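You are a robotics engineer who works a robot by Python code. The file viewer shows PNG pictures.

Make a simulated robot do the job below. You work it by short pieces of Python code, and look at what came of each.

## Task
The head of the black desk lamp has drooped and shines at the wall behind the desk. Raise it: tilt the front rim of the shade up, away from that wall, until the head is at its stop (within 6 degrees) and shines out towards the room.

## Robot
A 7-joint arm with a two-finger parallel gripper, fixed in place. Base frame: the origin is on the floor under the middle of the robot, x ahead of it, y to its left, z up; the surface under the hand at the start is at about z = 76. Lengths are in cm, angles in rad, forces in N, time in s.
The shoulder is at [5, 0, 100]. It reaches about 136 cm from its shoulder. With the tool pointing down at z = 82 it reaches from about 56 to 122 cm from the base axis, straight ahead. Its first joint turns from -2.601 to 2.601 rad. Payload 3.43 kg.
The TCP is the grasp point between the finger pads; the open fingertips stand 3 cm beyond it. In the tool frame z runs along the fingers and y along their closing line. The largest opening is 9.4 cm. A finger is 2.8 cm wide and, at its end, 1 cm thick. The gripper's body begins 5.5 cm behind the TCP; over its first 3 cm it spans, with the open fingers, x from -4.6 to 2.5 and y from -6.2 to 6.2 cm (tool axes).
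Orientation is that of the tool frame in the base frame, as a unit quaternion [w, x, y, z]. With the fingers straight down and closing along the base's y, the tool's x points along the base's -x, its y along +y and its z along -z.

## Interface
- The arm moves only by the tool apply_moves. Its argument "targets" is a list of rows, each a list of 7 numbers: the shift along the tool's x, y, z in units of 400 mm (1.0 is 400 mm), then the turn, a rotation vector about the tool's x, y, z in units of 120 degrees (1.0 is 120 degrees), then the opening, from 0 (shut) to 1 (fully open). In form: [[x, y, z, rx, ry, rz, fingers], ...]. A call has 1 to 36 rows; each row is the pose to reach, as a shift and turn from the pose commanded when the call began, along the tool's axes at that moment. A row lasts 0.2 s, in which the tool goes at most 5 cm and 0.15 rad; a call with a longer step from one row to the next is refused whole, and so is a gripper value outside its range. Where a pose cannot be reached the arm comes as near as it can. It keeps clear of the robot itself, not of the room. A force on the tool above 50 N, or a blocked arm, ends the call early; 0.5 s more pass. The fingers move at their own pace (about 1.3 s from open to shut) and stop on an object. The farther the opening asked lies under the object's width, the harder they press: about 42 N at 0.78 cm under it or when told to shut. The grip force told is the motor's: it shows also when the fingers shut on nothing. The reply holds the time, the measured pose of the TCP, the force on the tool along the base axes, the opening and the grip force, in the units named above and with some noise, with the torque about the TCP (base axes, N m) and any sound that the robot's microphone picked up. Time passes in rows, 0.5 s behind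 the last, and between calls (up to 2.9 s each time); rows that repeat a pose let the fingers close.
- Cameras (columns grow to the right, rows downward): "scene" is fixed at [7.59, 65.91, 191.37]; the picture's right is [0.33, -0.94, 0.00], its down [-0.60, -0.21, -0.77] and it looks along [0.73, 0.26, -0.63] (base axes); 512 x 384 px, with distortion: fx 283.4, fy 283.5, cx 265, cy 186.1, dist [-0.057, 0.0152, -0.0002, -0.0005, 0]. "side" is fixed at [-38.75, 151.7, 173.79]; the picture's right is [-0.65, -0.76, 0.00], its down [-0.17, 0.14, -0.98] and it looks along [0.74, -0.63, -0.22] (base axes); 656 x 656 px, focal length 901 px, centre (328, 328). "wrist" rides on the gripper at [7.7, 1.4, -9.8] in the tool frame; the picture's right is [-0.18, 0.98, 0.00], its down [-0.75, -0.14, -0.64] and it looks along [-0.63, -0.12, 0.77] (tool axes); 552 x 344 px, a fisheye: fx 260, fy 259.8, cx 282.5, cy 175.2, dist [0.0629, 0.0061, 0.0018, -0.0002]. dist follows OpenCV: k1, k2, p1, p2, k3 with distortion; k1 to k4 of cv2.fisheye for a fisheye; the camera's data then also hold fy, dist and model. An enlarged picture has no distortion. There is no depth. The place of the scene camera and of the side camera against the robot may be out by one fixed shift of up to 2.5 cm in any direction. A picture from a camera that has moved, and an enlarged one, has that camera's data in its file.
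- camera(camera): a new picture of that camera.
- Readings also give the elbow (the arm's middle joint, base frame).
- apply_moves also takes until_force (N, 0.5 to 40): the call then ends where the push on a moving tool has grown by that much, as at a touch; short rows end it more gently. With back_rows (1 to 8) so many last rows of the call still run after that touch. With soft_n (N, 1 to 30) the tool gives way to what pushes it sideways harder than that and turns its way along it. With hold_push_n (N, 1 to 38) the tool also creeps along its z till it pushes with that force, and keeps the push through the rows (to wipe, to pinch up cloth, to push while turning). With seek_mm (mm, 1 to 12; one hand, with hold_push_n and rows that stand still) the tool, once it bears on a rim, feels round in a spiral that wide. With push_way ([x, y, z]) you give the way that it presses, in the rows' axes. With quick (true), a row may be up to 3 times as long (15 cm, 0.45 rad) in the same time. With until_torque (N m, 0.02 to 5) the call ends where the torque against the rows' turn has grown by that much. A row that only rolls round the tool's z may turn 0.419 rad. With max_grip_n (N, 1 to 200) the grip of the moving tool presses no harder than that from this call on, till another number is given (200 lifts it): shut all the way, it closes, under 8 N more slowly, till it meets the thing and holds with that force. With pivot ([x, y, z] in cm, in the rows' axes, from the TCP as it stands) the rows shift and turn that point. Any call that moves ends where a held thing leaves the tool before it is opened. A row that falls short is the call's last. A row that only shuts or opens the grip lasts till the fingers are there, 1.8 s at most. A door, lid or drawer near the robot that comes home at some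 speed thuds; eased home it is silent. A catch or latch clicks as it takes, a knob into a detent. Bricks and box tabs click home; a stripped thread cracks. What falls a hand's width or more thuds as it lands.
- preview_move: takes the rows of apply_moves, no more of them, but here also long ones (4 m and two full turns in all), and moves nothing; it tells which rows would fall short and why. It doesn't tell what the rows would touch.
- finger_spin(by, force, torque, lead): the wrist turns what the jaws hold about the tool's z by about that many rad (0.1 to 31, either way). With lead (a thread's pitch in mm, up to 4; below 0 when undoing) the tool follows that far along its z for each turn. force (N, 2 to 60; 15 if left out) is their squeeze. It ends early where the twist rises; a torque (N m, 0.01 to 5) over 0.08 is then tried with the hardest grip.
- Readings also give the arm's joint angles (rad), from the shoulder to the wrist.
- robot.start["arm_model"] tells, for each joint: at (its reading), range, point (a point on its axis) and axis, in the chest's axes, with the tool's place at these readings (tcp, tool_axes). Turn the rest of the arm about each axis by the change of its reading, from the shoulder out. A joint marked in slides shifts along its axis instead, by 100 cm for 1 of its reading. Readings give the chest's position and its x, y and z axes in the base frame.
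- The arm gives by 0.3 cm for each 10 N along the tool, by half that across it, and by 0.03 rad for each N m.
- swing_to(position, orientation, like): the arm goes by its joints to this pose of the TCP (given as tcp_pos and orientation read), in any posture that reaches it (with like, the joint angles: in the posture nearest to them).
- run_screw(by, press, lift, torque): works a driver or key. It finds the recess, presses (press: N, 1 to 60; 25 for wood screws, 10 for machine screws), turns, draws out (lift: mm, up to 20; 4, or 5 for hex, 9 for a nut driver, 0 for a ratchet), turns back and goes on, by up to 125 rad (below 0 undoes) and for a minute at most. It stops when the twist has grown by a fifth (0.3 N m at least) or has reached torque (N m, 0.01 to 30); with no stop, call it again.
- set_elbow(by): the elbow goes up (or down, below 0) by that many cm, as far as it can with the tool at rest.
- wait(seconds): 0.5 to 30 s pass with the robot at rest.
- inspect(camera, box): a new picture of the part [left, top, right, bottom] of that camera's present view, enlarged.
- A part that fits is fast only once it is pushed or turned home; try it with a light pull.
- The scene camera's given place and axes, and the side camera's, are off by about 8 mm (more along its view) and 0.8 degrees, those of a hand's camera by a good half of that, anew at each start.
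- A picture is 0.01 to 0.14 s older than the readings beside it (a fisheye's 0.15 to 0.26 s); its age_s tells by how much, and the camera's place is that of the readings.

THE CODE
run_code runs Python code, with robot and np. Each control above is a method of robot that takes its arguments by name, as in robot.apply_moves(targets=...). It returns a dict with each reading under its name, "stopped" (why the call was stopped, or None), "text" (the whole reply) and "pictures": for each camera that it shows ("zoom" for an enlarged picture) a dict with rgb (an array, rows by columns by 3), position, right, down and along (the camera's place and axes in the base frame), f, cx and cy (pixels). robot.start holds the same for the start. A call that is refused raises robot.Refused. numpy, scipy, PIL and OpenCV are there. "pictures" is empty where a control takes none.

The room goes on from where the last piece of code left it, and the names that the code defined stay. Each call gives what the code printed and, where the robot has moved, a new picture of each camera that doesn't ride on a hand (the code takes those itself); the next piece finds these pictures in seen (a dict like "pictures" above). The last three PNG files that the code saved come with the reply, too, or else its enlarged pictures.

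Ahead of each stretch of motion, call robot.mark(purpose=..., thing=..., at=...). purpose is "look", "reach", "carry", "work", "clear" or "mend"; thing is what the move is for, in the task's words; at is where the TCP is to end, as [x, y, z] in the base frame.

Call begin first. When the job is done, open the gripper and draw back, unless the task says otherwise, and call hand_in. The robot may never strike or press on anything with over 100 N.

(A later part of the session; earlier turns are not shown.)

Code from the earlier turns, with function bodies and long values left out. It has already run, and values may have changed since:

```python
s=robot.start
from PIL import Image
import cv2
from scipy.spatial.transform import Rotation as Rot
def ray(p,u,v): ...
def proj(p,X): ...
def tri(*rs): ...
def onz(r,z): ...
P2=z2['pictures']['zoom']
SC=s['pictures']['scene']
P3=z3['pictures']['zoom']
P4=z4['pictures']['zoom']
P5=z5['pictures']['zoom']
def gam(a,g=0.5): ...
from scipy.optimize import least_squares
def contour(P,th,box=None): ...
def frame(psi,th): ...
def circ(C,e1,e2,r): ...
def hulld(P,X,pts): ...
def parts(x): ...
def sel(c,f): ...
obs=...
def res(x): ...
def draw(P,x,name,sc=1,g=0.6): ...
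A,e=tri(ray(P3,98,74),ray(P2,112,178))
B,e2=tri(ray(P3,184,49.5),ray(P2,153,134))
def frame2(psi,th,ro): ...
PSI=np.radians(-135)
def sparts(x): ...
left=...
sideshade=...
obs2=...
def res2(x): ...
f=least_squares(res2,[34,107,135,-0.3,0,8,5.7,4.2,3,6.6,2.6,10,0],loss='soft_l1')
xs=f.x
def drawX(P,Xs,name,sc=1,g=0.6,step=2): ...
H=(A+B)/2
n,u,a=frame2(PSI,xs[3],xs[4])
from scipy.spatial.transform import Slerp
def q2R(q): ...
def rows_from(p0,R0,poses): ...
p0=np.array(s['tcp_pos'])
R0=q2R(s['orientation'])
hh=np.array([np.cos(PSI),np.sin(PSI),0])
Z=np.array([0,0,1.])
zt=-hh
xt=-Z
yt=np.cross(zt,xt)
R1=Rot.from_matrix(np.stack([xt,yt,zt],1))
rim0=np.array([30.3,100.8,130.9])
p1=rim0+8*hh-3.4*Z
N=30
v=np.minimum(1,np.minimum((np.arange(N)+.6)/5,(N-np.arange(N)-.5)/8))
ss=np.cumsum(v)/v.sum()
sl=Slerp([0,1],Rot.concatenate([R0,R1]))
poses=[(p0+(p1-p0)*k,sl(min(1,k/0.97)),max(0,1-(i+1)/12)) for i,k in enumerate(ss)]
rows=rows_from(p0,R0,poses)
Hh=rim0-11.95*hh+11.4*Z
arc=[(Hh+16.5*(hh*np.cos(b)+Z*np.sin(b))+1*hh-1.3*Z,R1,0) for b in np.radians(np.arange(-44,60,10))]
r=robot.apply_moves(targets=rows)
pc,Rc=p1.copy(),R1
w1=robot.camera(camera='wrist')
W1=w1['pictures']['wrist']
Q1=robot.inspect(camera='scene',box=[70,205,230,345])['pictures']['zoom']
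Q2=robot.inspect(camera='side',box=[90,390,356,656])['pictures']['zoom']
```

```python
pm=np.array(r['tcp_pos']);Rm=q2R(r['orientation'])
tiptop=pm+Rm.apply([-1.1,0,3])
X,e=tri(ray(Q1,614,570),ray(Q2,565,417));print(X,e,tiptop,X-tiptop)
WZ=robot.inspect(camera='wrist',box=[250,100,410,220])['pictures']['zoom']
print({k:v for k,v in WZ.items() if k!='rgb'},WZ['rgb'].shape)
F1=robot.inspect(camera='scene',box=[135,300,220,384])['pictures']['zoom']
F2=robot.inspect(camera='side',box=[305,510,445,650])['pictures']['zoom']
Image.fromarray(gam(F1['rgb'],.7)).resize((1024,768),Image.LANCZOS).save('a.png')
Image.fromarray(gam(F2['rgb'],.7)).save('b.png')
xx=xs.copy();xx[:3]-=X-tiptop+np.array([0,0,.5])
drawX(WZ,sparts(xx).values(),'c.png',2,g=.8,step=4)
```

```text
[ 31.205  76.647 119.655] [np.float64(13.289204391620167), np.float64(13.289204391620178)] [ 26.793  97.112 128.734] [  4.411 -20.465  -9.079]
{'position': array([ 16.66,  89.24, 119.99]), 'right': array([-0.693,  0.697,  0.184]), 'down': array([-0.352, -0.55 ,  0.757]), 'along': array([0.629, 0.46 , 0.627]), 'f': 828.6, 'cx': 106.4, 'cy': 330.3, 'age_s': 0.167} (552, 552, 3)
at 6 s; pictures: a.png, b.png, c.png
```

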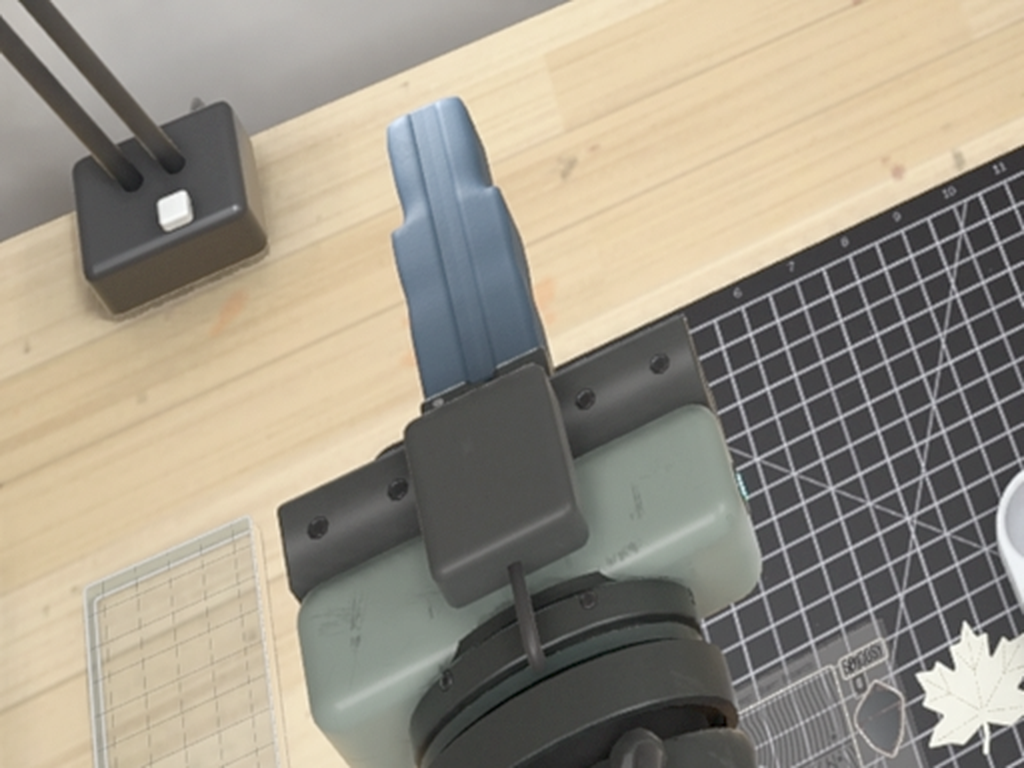

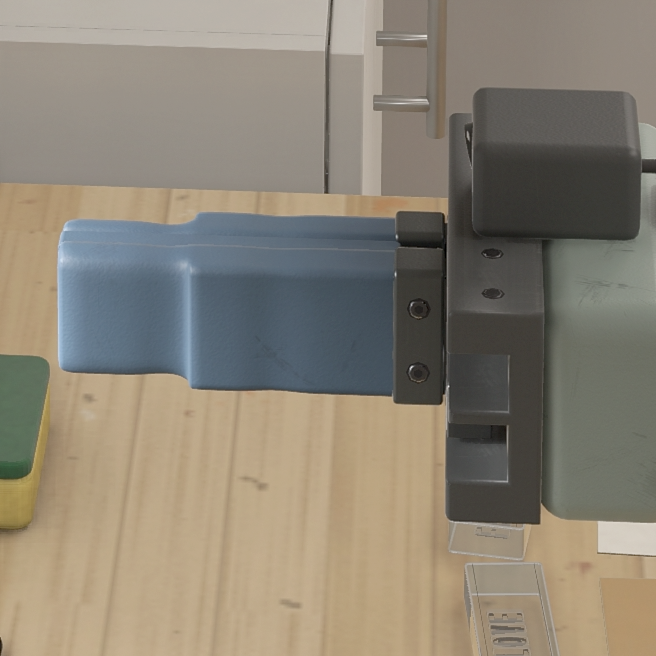

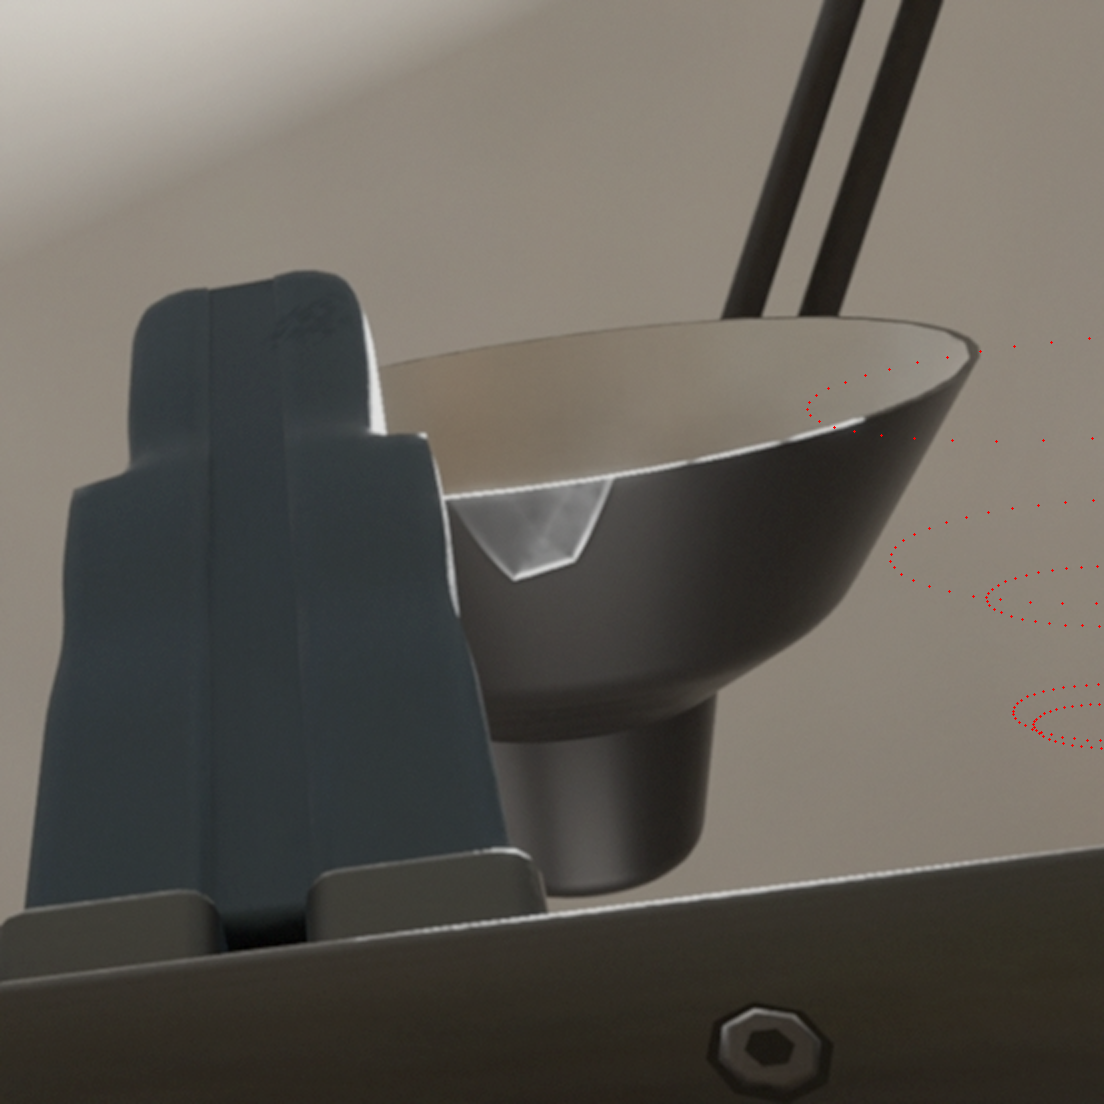

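```python
def corr(P,c):
    Q=dict(P);Rr=Rot.from_rotvec(c[3:6])
    Q['position']=np.array(P['position'])+c[:3]
    for k in ('right','down','along'):Q[k]=Rr.apply(P[k])
    return Q
wrim=np.array([(385,366),(470,349),(570,332),(700,320),(790,316),(880,318),(940,326),(975,343),(980,354)])/2
wfront=np.array([(450,497),(530,488),(612,478),(700,461),(780,442),(860,420),(930,394)])/2
wsh=np.array([(945,420),(900,500),(850,585),(820,625),(770,660),(720,690),(640,729),(560,741),(500,741)])/2
wcap=np.array([(715,720),(704,820),(685,860),(640,886),(580,896)])/2
tcp0=np.array(s['tcp_pos'])
def res3(y):
    x=y[:12];cs=y[12:18].copy();cd=y[18:24].copy();cw=y[24:30];com=y[30:33];Hc=y[33:36];ps=y[36];lh=y[37];hw=y[38];wf=y[39]
    cs[:3]+=com;cd[:3]+=com
    pp=sparts(x);rr=[]
    for P,k,pts in obs2:
        rr.append(hulld(corr(P,cd if P is P2 else cs),pp[k],pts)*(0.5 if P is P2 else 1)*0.5)
    Wc=corr(WZ,cw)
    rr+= [hulld(Wc,pp['shade'][:180],np.vstack([wrim,wfront])),hulld(Wc,pp['shade'],wsh)*.3,hulld(Wc,pp['cap'],wcap)*.5]
    ax=np.array([np.cos(ps),np.sin(ps),0])
    def pt(P,c,X,uv,sg): rr.append((proj(corr(P,c),X)[0]-uv)/sg)
    pt(P3,cs,Hc-lh*ax,(98,74),1);pt(P3,cs,Hc+lh*ax,(184,49.5),1)
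    pt(P2,cd,Hc-lh*ax,(112,178),1.5);pt(P2,cd,Hc+lh*ax,(153,134),1.5)
    pt(F1,cs,pm+Rm.apply([-hw,0,3]),(423/2,108/2),2);pt(F2,cd,pm+Rm.apply([-hw,0,3]),(60,236),4)
    pt(WZ,cw,pm+Rm.apply([hw,0,3]),(242/2,282/2),5)
    pt(P4,cd,tcp0+[0,5.2,-3],(203,619),6);pt(P5,cs,tcp0+[0,5.2,-3],(101,308),4)
    pt(P4,cd,tcp0+[0,-5.2,-3],(362,573),6);pt(P5,cs,tcp0+[0,-5.2,-3],(250,341),4)
    Xw=tcp0+[0,0,20]+wf*np.array([-0.2858,0.9583,0])
    pt(P4,cd,Xw,(248,146),4);pt(P5,cs,Xw,(256,84),3)
    for c,k in ((y[12:18],1),(y[18:24],1),(cw,.55)):
        rr+=[c[:3]/(0.7*k),c[3:]/(0.011*k)]
    rr+=[com/1.5,[(hw-1.25)/.15],[(wf-3.5)/1]]
    return np.concatenate(rr)
y0=np.r_[xs[:12],np.zeros(18),[.7,-1.7,-1.7],H+[.7,-1.7,-1.7],-np.pi/4,2,1.25,3.5];y0[:3]+=[.7,-1.7,-2.2]
f=least_squares(res3,y0,loss='soft_l1',x_scale='jac');y=f.x
print(y[:12],np.degrees(y[3:5]));print(y[12:30].reshape(3,6),y[30:33]);print('H',y[33:36],np.degrees(y[36]),y[37:],np.sqrt(np.mean(f.fun**2)))
print(f.fun[-80:].round(1))
cS=y[12:18].copy();cS[:3]+=y[30:33];cD=y[18:24].copy();cD[:3]+=y[30:33];cW=y[24:30]
xs2=y[:12];H=y[33:36]
n,u,a=frame2(PSI,xs2[3],xs2[4]);rim=xs2[:3]+xs2[5]*n
print('rim',rim,'in tool',Rm.inv().apply(rim-pm),'rel hinge h,z',(rim-H)@hh,(rim-H)[2])
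drawX(corr(WZ,cW),sparts(xs2).values(),'c.png',2,g=.8,step=4)
drawX(corr(Q2,cD),sparts(xs2).values(),'b.png',1,g=.8,step=4)
E=[onz(ray(corr(SC,cS),*uv),76) for uv in [(20,366),(150,313),(300,250),(373,219)]];print(E,np.degrees(np.arctan2(*(E[-1]-E[0])[1::-1])))
```

```text
[ 32.54  108.144 135.308  -0.386  -0.004   7.175   4.955   3.907   2.777
   5.386   2.228   8.867] [-22.12   -0.226]
[[-1.464  0.16   0.7   -0.005  0.005 -0.01 ]
 [ 0.572 -0.153 -0.97   0.004 -0.005 -0.002]
 [-0.088 -0.866 -0.42   0.002  0.001  0.004]] [-1.062  0.031 -0.342]
H [ 33.572 114.829 144.483] -45.383022217697714 [2.004 1.354 3.626] 0.2831637072611002
[ 0.2 -0.5 -0.1  0.9  0.2  0.1 -0.1  0.  -0.6 -0.  -0.1 -0.2  0.7  0.2
 -0.4 -0.2 -0.1  0.1  0.1 -0.2 -0.2  0.2  0.2  0.3  0.1 -0.1  0.3  0.3
  0.4  0.2 -0.4  0.3  0.2 -0.4 -0.5 -0.2  0.6  0.3 -0.4 -0.6 -0.1  0.2
  0.4 -0.7  0.2  0.4 -0.1  0.  -0.6 -0.  -0.   0.  -0.5 -0.2  0.1  0.1
  1.1 -2.1  0.2  1.  -0.4  0.5 -0.9  0.8 -0.2 -1.4  0.4 -0.5 -0.2 -0.2
 -2.3 -1.1  0.3  0.2  0.7 -0.7  0.  -0.2  0.7  0.1]
rim [ 27.84  103.444 132.606] in tool [-4.984  3.737  8.209] rel hinge h,z 12.103287624377861 -11.87699238366676
[array([  8.499, 162.915,  76.   ]), array([ 42.339, 129.352,  76.   ]), array([94.863, 77.56 , 76.   ]), array([129.048,  43.273,  76.   ])] -44.78372273724146
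at 6 s; pictures: c.png, b.png
```

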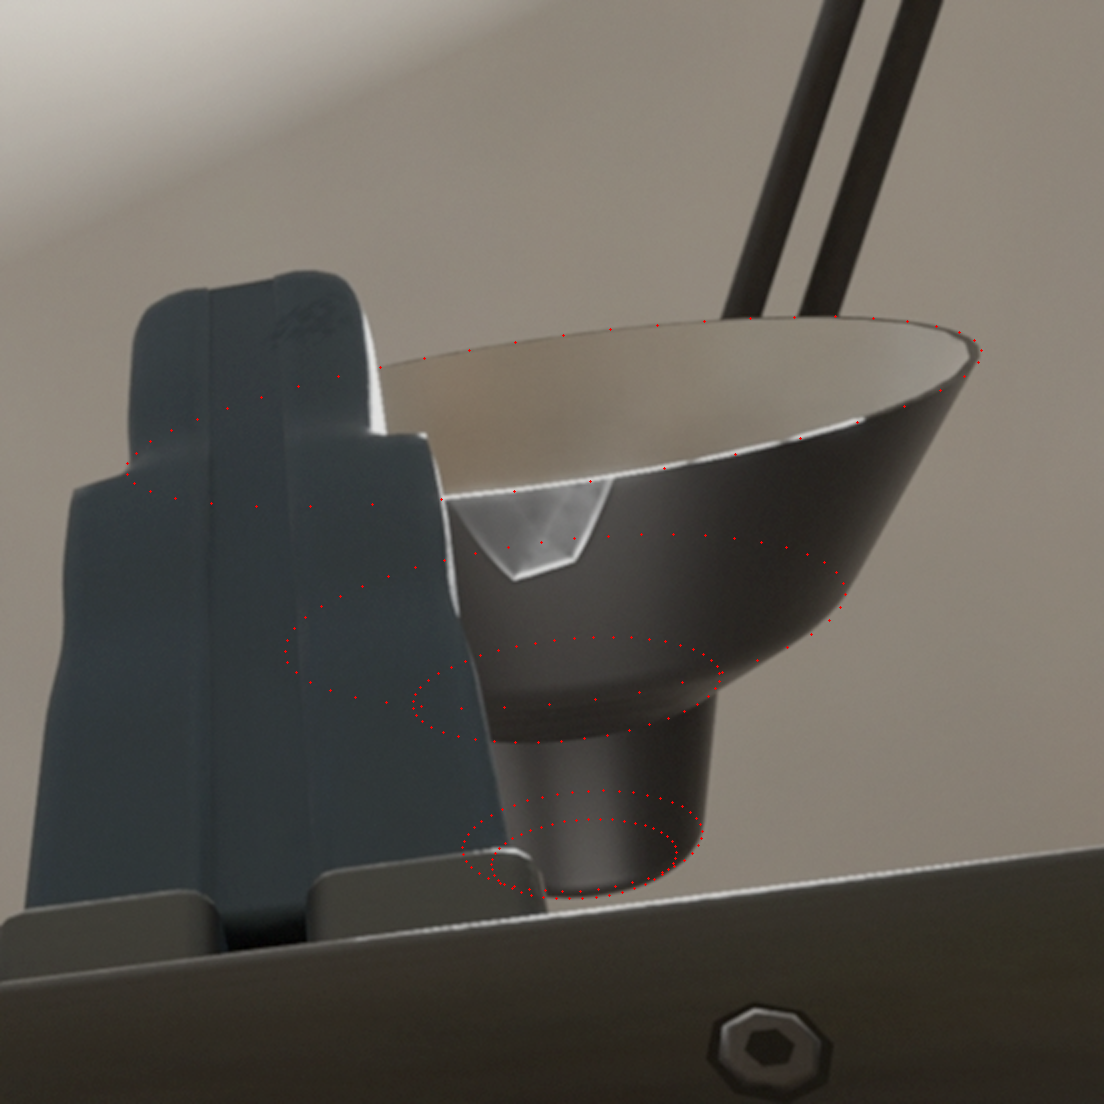

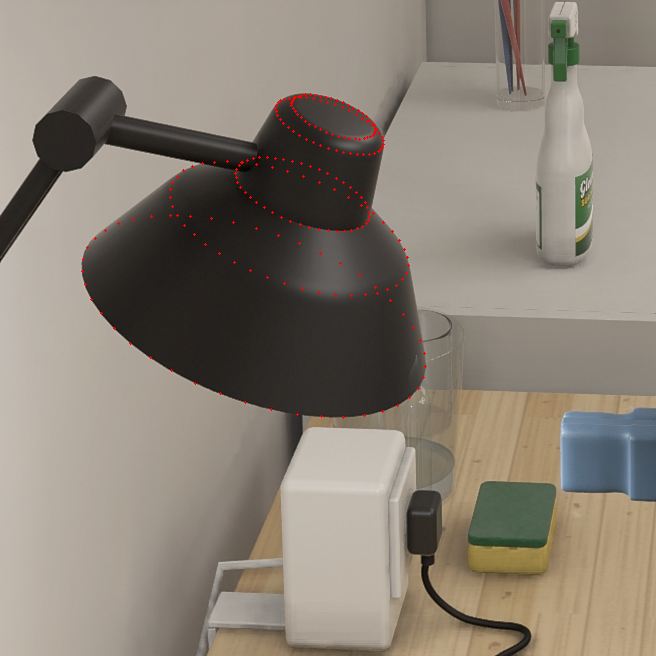

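```python
rad=np.hypot((rim-H)@hh,(rim-H)[2]);b0=np.arctan2((rim-H)[2],(rim-H)@hh)
Hp=rim-rad*(hh*np.cos(b0)+Z*np.sin(b0))
def tcp_at(d):
    b=b0+np.radians(d)
    return Hp+rad*(hh*np.cos(b)+Z*np.sin(b))+1.0*hh-1.3*Z
p2=tcp_at(-4)
N=8;k=np.arange(1,N+1)/N;k=k*k*(3-2*k)
robot.mark(purpose='reach',thing='front rim of the lamp shade',at=[float(c) for c in p2])
r=robot.apply_moves(targets=rows_from(pc,Rc,[(pc+(p2-pc)*q,R1,0) for q in k]));print(r['text'],r['stopped'])
pc=p2.copy()
if r['stopped'] is None and np.linalg.norm(r['ft_force'])<4:
    ds=np.linspace(-4,30,22)[1:]
    robot.mark(purpose='work',thing='front rim of the lamp shade',at=[float(c) for c in tcp_at(30)])
    r=robot.apply_moves(targets=rows_from(pc,Rc,[(tcp_at(d),R1,0) for d in ds]),until_force=14);print(r['text'],r['stopped'],tcp_at(30))
    pc=tcp_at(30) if r['stopped'] is None else np.array(r['tcp_pos'])
axv=np.cross(hh,Z)
def head_at(d):
    Rr=Rot.from_rotvec(axv*np.radians(d))
    return [H+Rr.apply(X-H) for X in sparts(xs2).values()]
def look(d):
    global Q1,Q2,Q3
    Q1=robot.inspect(camera='scene',box=[50,170,220,320])['pictures']['zoom']
    Q2=robot.inspect(camera='side',box=[70,290,390,610])['pictures']['zoom']
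    Q3=robot.camera(camera='wrist')['pictures']['wrist']
    drawX(corr(Q1,cS),head_at(d),'a.png',2,g=.7,step=6)
    drawX(corr(Q2,cD),head_at(d),'b.png',1,g=.7,step=6)
    drawX(corr(Q3,cW),head_at(d)[:1],'c.png',2,g=.8,step=6)
look(30)
```

```text
time: 8.4
tcp_pos: [27.87, 103.21, 130.67]
orientation: [0.652, -0.271, 0.655, 0.269]
ft_force: [-0.5, 0.3, 0.3]
torque: [-0.06, 0.04, -0.02]
width: 0.0
grasp_force: 32.5
joint angles: [-1.473, 1.902, 0.223, 0.223, -1.19, -0.754, 1.07]
elbow: [12.68, 79.83, 127.54]
joints allow a turn about the tool's z of: [1.92, -4.014]
chest position: [0.02, 0.0, 99.98]
chest axes: [[1.0, 0.0, 0.0], [0.0, 1.0, 0.0], [0.0, 0.0, 1.0]] None
time: 13.1
tcp_pos: [24.17, 99.58, 138.96]
orientation: [0.652, -0.271, 0.654, 0.271]
ft_force: [1.2, 0.2, -4.6]
torque: [-0.1, 0.14, -0.01]
width: 0.0
grasp_force: 32.7
joint angles: [-1.513, 1.998, 0.22, 0.22, -1.133, -0.824, 0.97]
elbow: [9.54, 76.51, 134.97]
joints allow a turn about the tool's z of: [1.92, -3.84]
chest position: [0.03, 0.02, 99.98]
chest axes: [[1.0, 0.0, -0.0001], [0.0, 1.0, -0.0002], [0.0001, 0.0002, 1.0]] None [ 24.081  99.684 138.949]
at 13 s; pictures: scene, side, a.png, b.png, c.png
```

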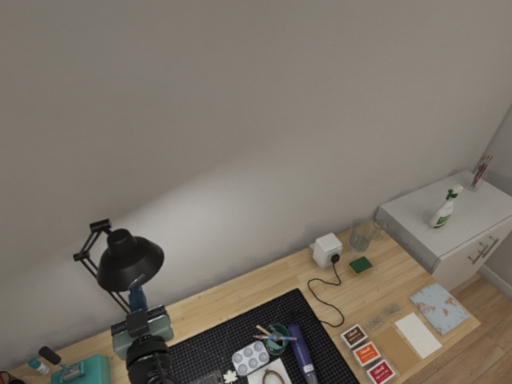

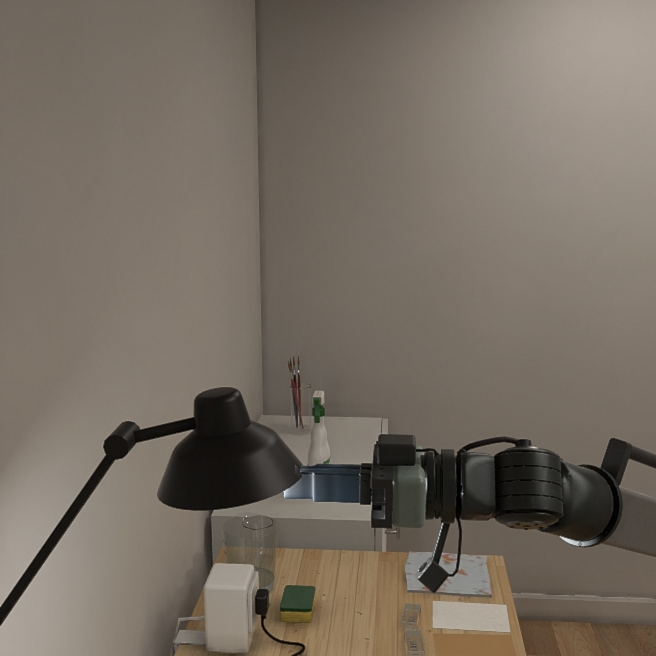

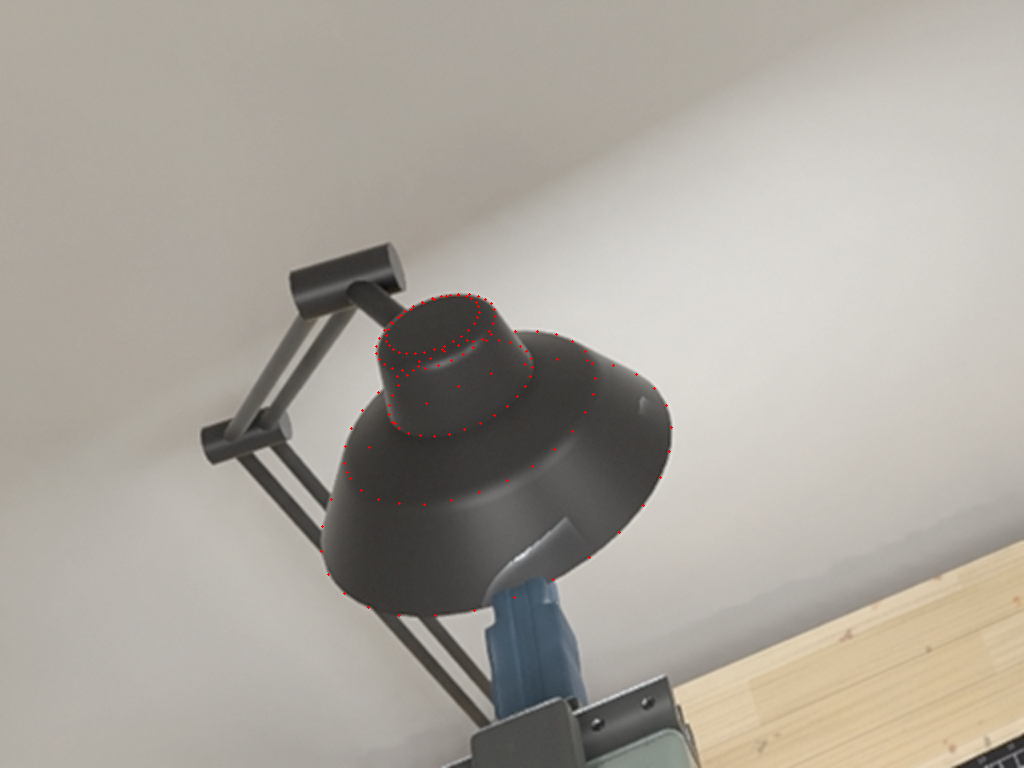

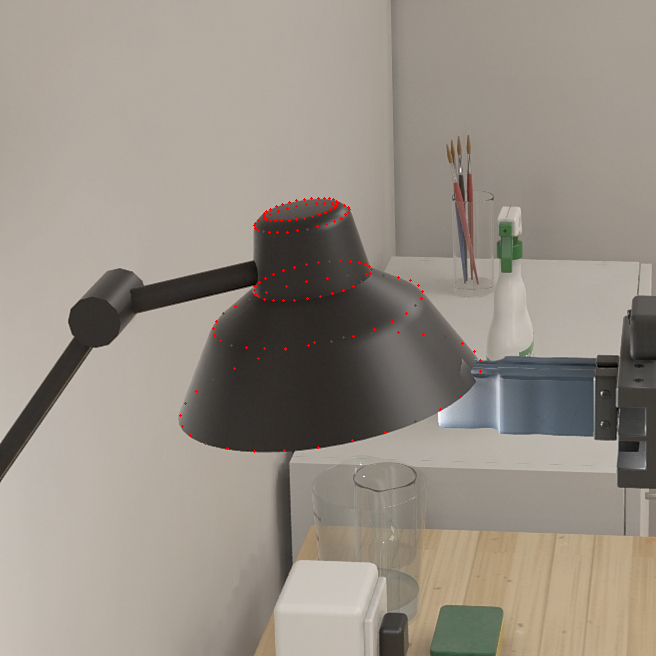

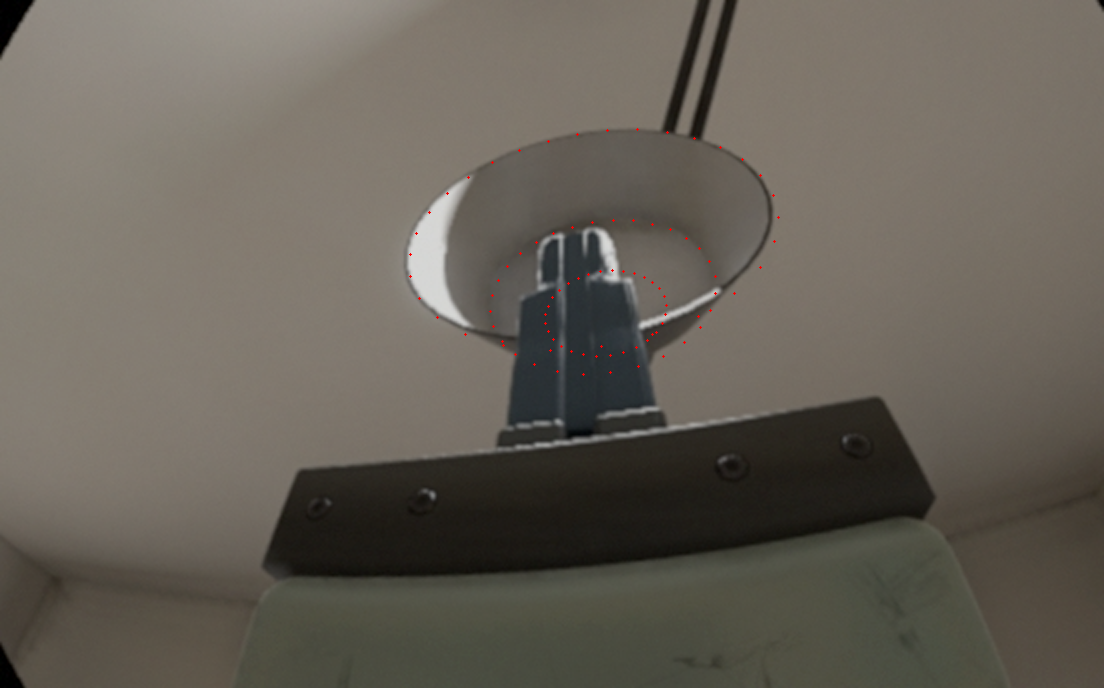

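```python
ds=np.linspace(30,73,37)[1:]
robot.mark(purpose='work',thing='front rim of the lamp shade',at=[float(c) for c in tcp_at(73)])
r=robot.apply_moves(targets=rows_from(pc,Rc,[(tcp_at(d),R1,0) for d in ds]),until_force=6);print(r['text'],r['stopped'],tcp_at(73))
pm=np.array(r['tcp_pos'])
pc=tcp_at(73) if r['stopped'] is None else pm.copy()
dd=np.linspace(0,100,1001);dn=dd[np.argmin([np.linalg.norm(tcp_at(d)-pm) for d in dd])];print(dn)
look(dn-1)
```

```text
time: 18.1
tcp_pos: [23.86, 99.44, 146.32]
orientation: [0.652, -0.27, 0.655, 0.271]
ft_force: [-1.6, -2.0, -1.8]
torque: [0.0, -0.02, 0.0]
width: 0.0
grasp_force: 32.4
joint angles: [-1.515, 2.068, 0.236, 0.236, -1.077, -0.859, 0.888]
elbow: [9.37, 76.42, 141.28]
joints allow a turn about the tool's z of: [2.094, -3.84]
chest position: [0.02, 0.0, 99.98]
chest axes: [[1.0, 0.0, 0.0], [0.0, 1.0, 0.0], [0.0, 0.0, 1.0]]
stopped in row 22: the force on the tool changed by as much as was asked; the commanded pose now lies on the row's line, as far along as the tool got stopped in row 22: the force on the tool changed by as much as was asked; the commanded pose now lies on the row's line, as far along as the tool got [ 25.158 100.762 151.285]
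55.1
at 18 s; pictures: scene, side, a.png, b.png, c.png
```

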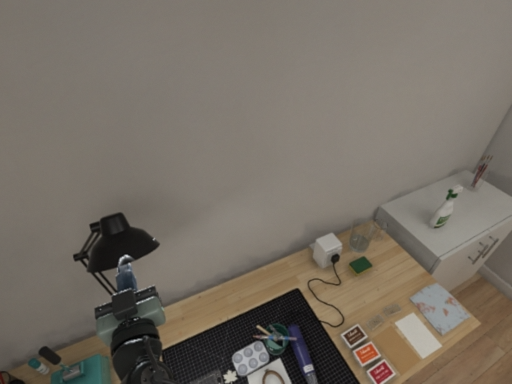

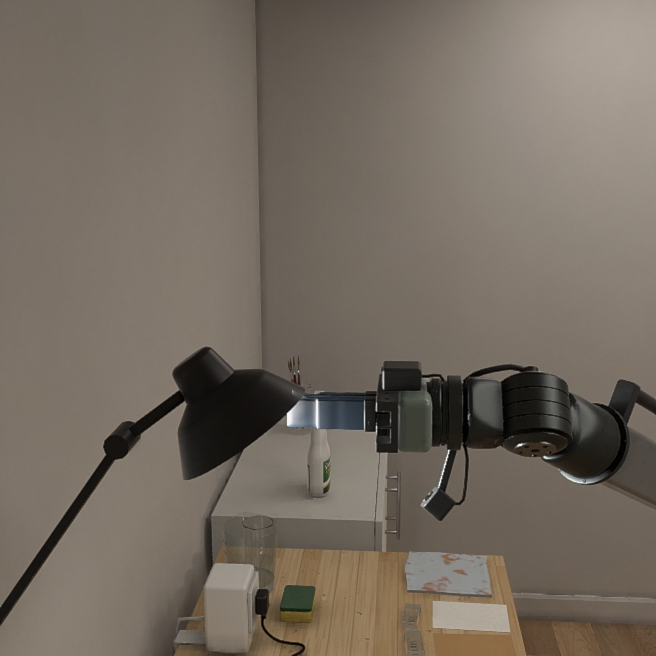

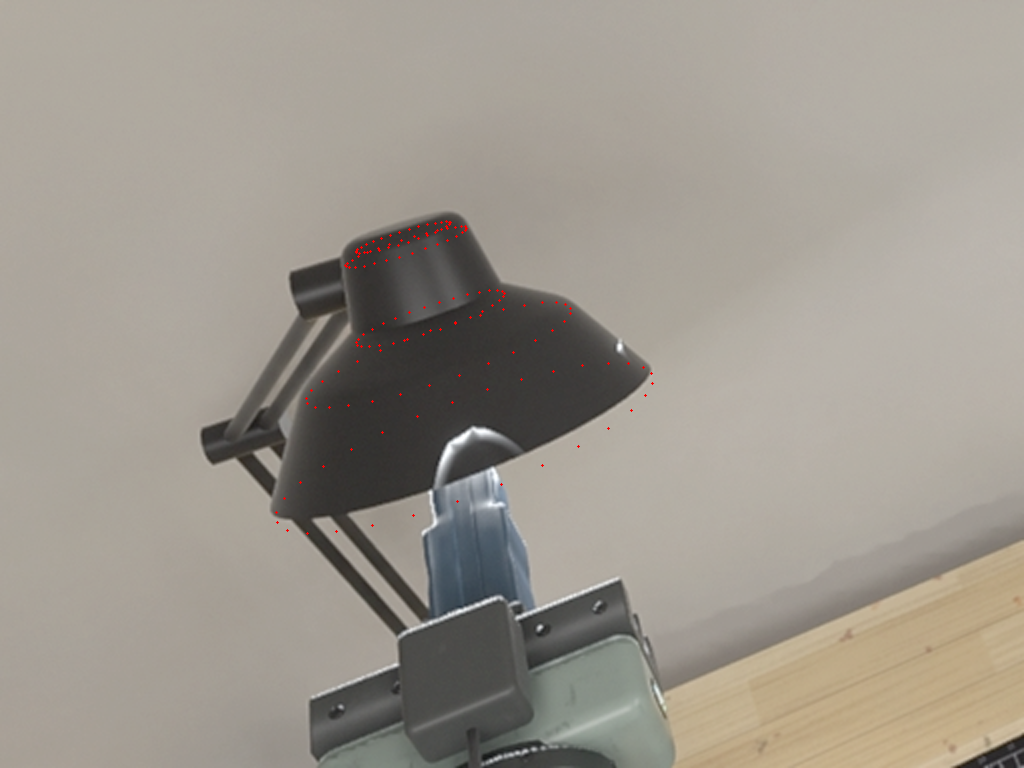

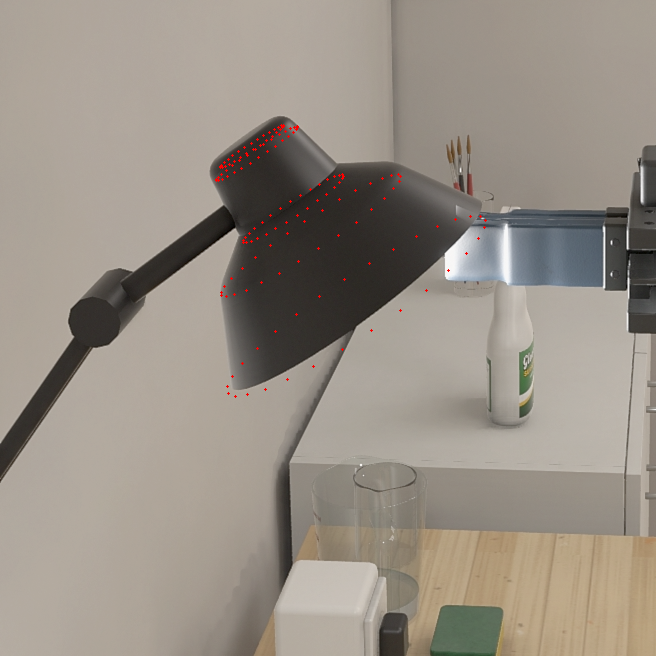

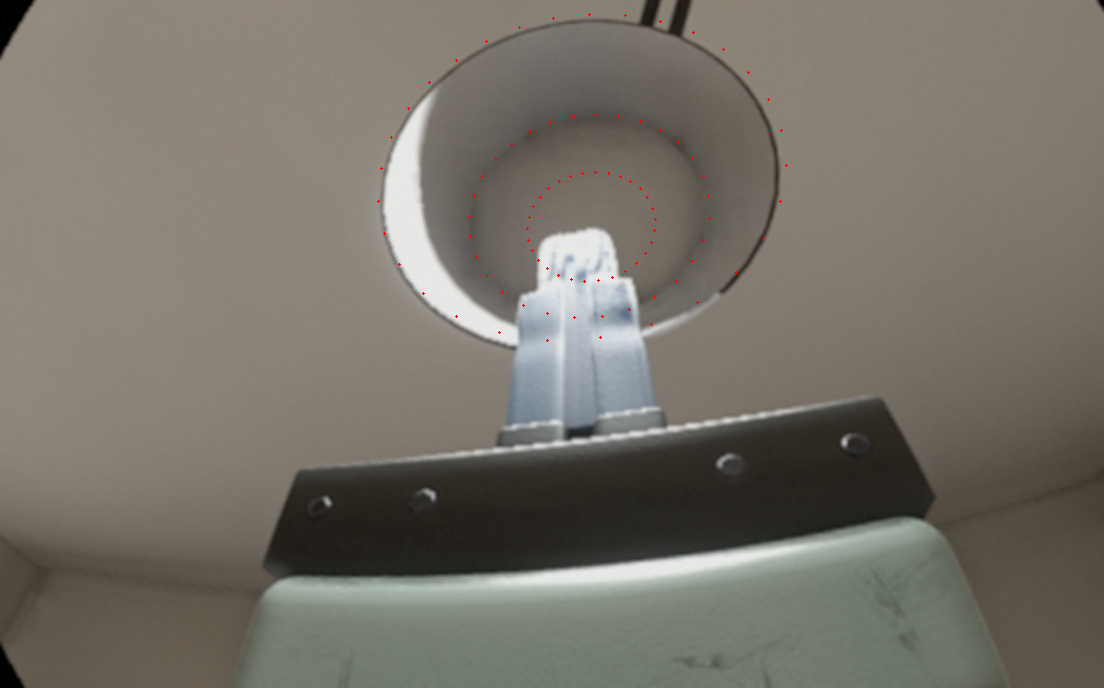

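```python
def fit_angle(P,d0):
    Pc=corr(P,cD);c=contour(P,80)
    def dist(d,pts):
        sh,cp=head_at(d);return np.minimum(hulld(Pc,sh,pts),hulld(Pc,cp,pts))
    best=min(np.arange(d0-10,d0+10,.1),key=lambda d:np.minimum(np.abs(dist(d,c[::3])),3).sum())
    return best
print('head angle',fit_angle(Q2,56))
off=-2.8*hh+1.2*Z
base=pc.copy()
def tip_arc(d): return Hp+Rot.from_rotvec(axv*np.radians(d)).apply(base+off-Hp)-off
ds=np.linspace(0,27,37)[1:]
robot.mark(purpose='work',thing='front rim of the lamp shade',at=[float(c) for c in tip_arc(27)])
r=robot.apply_moves(targets=rows_from(pc,Rc,[(tip_arc(d),R1,0) for d in ds]),until_force=13);print(r['text'],r['stopped'],tip_arc(27))
pm=np.array(r['tcp_pos'])
pc=tip_arc(27) if r['stopped'] is None else pm.copy()
dd=np.linspace(0,30,301);dn=dd[np.argmin([np.linalg.norm(tip_arc(d)-pm) for d in dd])];print(dn)
look(56.5+dn);ang=fit_angle(Q2,56.5+dn);print('head angle',ang)
```

```text
head angle 57.10000000000016
time: 19.3
tcp_pos: [23.85, 99.42, 146.35]
orientation: [0.649, -0.27, 0.658, 0.269]
ft_force: [-2.4, -4.0, -2.6]
torque: [-0.02, 0.0, 0.01]
width: 0.0
grasp_force: 32.9
joint angles: [-1.515, 2.07, 0.236, 0.236, -1.07, -0.866, 0.881]
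elbow: [9.43, 76.28, 141.64]
joints allow a turn about the tool's z of: [2.094, -3.84]
chest position: [0.01, 0.0, 99.98]
chest axes: [[1.0, 0.0, 0.0001], [0.0, 1.0, 0.0], [-0.0001, 0.0, 1.0]]
stopped in row 4: the force on the tool changed by as much as was asked; the commanded pose now lies on the row's line, as far along as the tool got stopped in row 4: the force on the tool changed by as much as was asked; the commanded pose now lies on the row's line, as far along as the tool got [ 25.987 101.567 152.776]
0.1
head angle 57.10000000000015
at 19 s; pictures: scene, side, a.png, b.png, c.png
```

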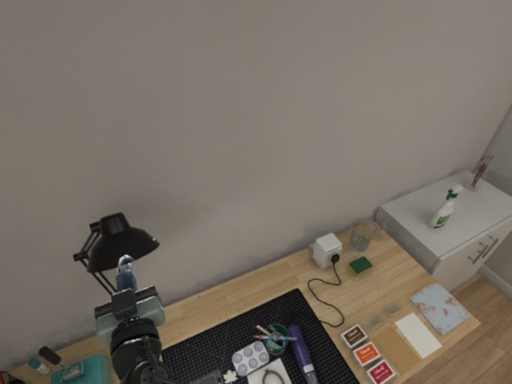

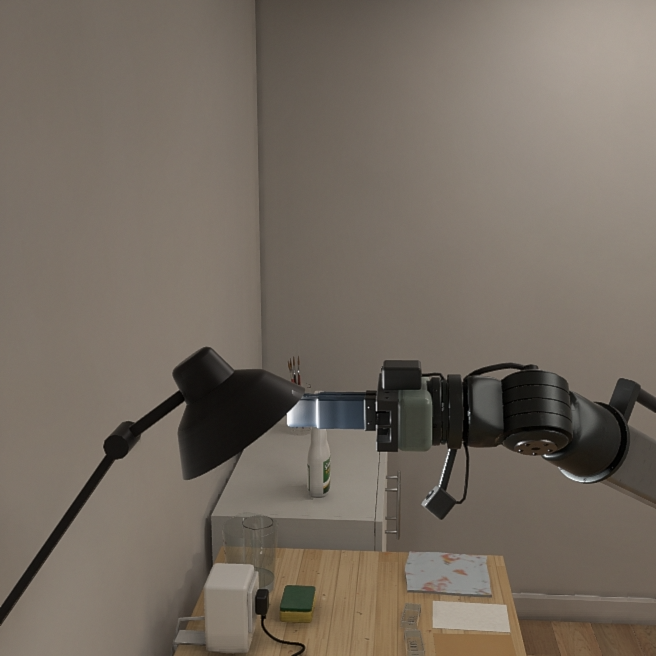

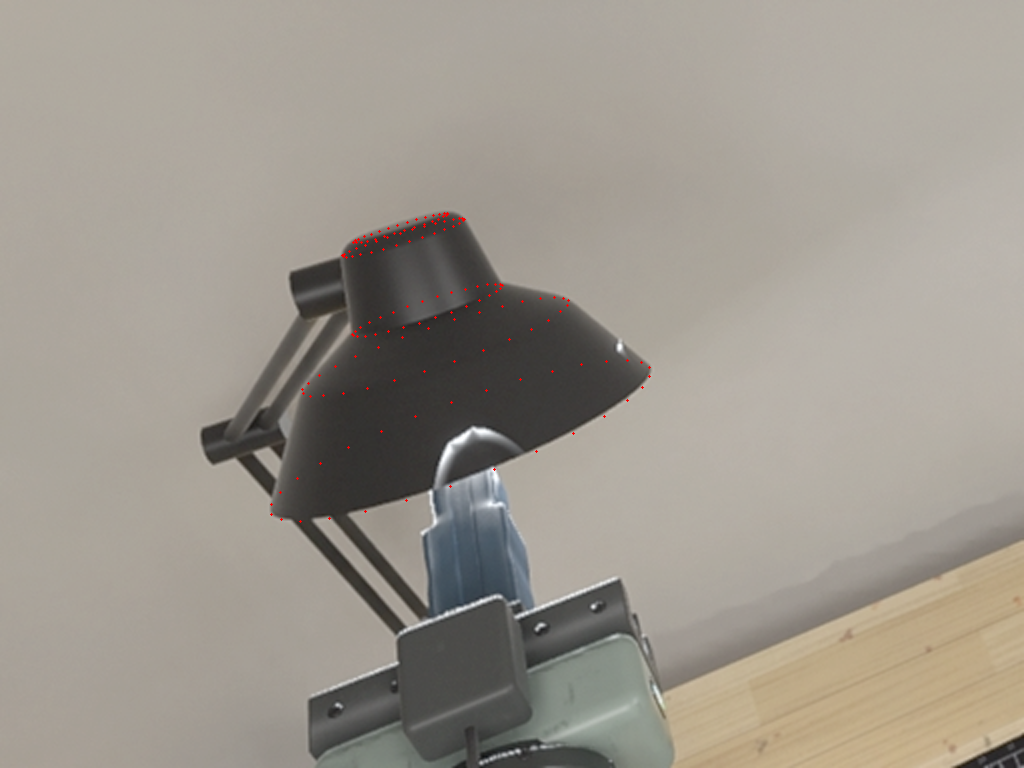

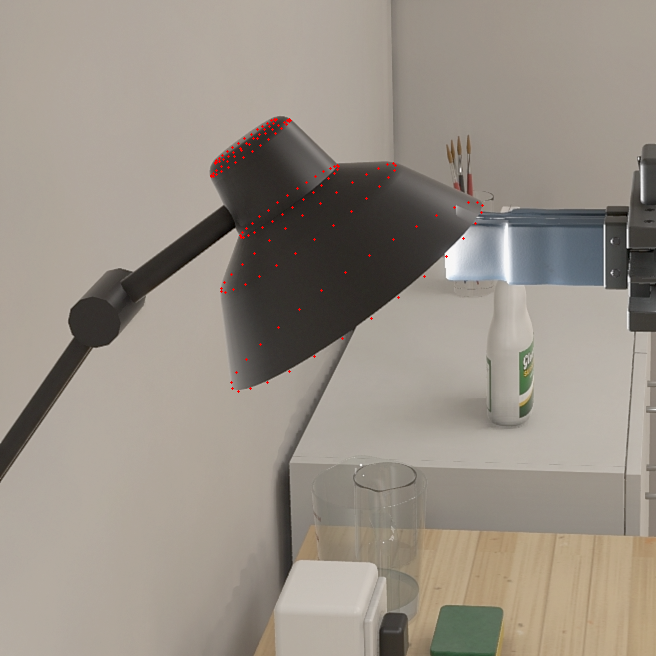

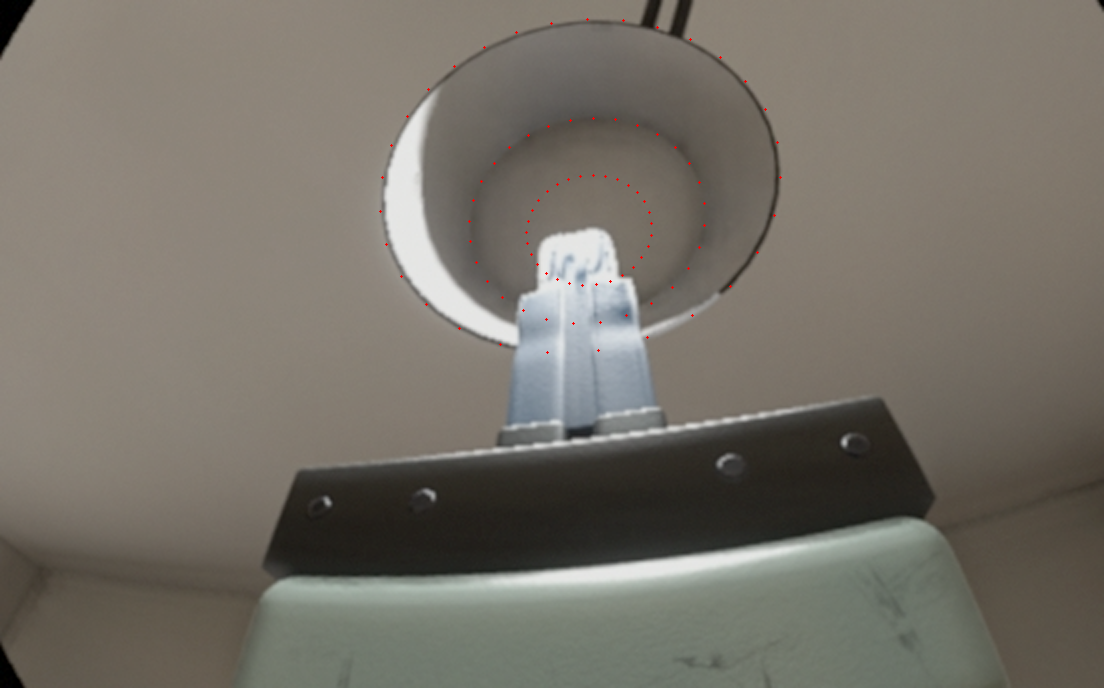

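```python
p3=pc+15*hh-4*Z
N=11;k=np.arange(1,N+1)/N;k=k*k*(3-2*k)
robot.mark(purpose='clear',thing='front rim of the lamp shade',at=[float(c) for c in p3])
r=robot.apply_moves(targets=rows_from(pc,Rc,[(pc+(p3-pc)*q,R1,np.clip((i-1)/6,0,1)) for i,q in enumerate(k)]));print(r['text'],r['stopped'])
pc=p3.copy()
look(57.1);print('head angle',fit_angle(Q2,55))
```

```text
time: 21.9
tcp_pos: [13.33, 88.83, 142.25]
orientation: [0.653, -0.27, 0.654, 0.271]
ft_force: [-0.8, 0.5, 0.6]
torque: [0.0, -0.01, 0.0]
width: 9.31
grasp_force: 0.0
joint angles: [-1.649, 2.084, 0.18, 0.18, -1.173, -0.969, 0.934]
elbow: [0.08, 65.66, 137.56]
joints allow a turn about the tool's z of: [1.92, -3.84]
chest position: [0.02, 0.0, 99.98]
chest axes: [[1.0, 0.0, 0.0], [0.0, 1.0, 0.0], [0.0, 0.0, 1.0]] None
head angle 57.00000000000017
at 22 s; pictures: scene, side, a.png, b.png, c.png
```

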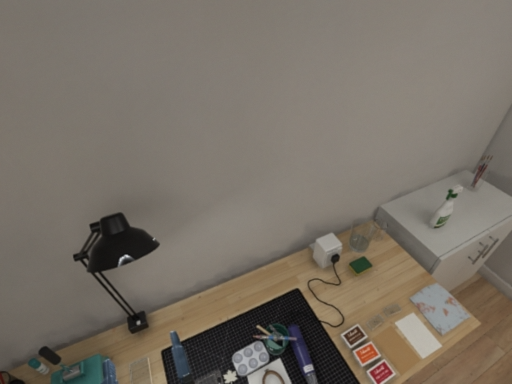

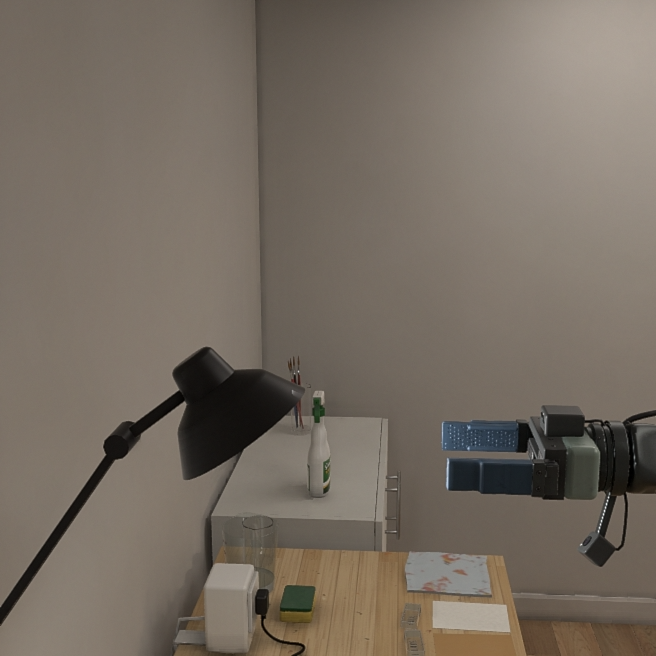

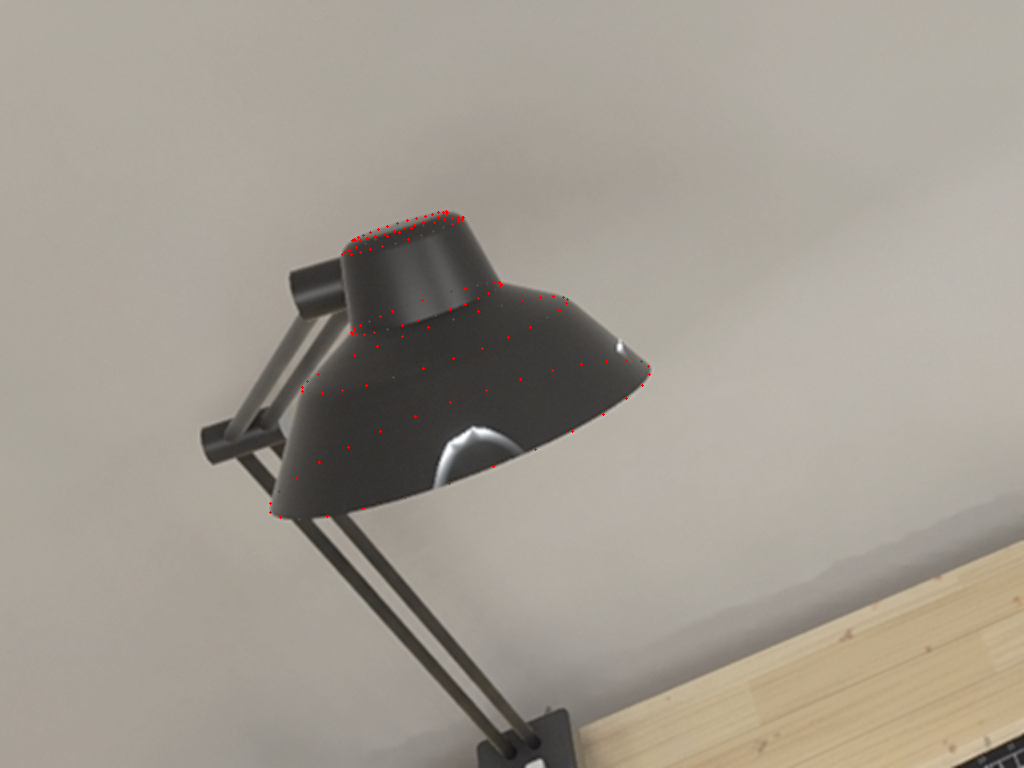

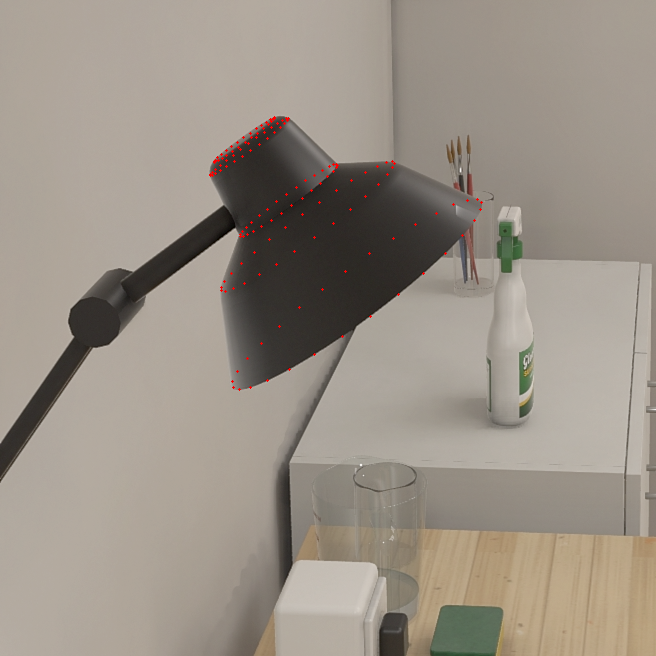

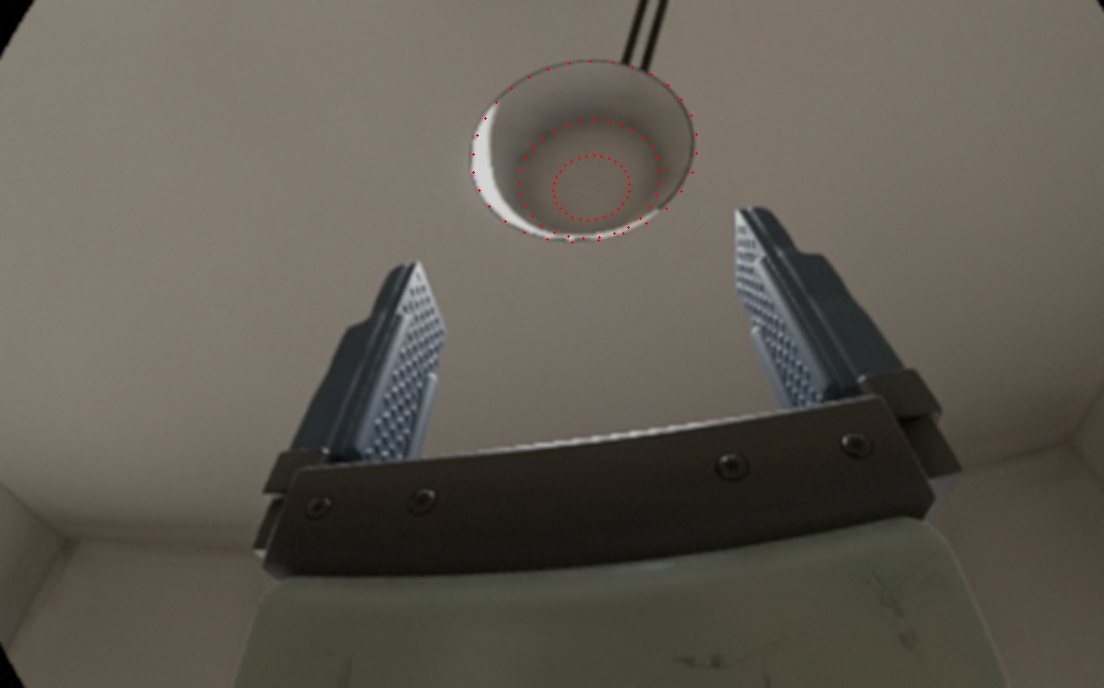

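Request:
hand_in()

```text
Handed in.
```

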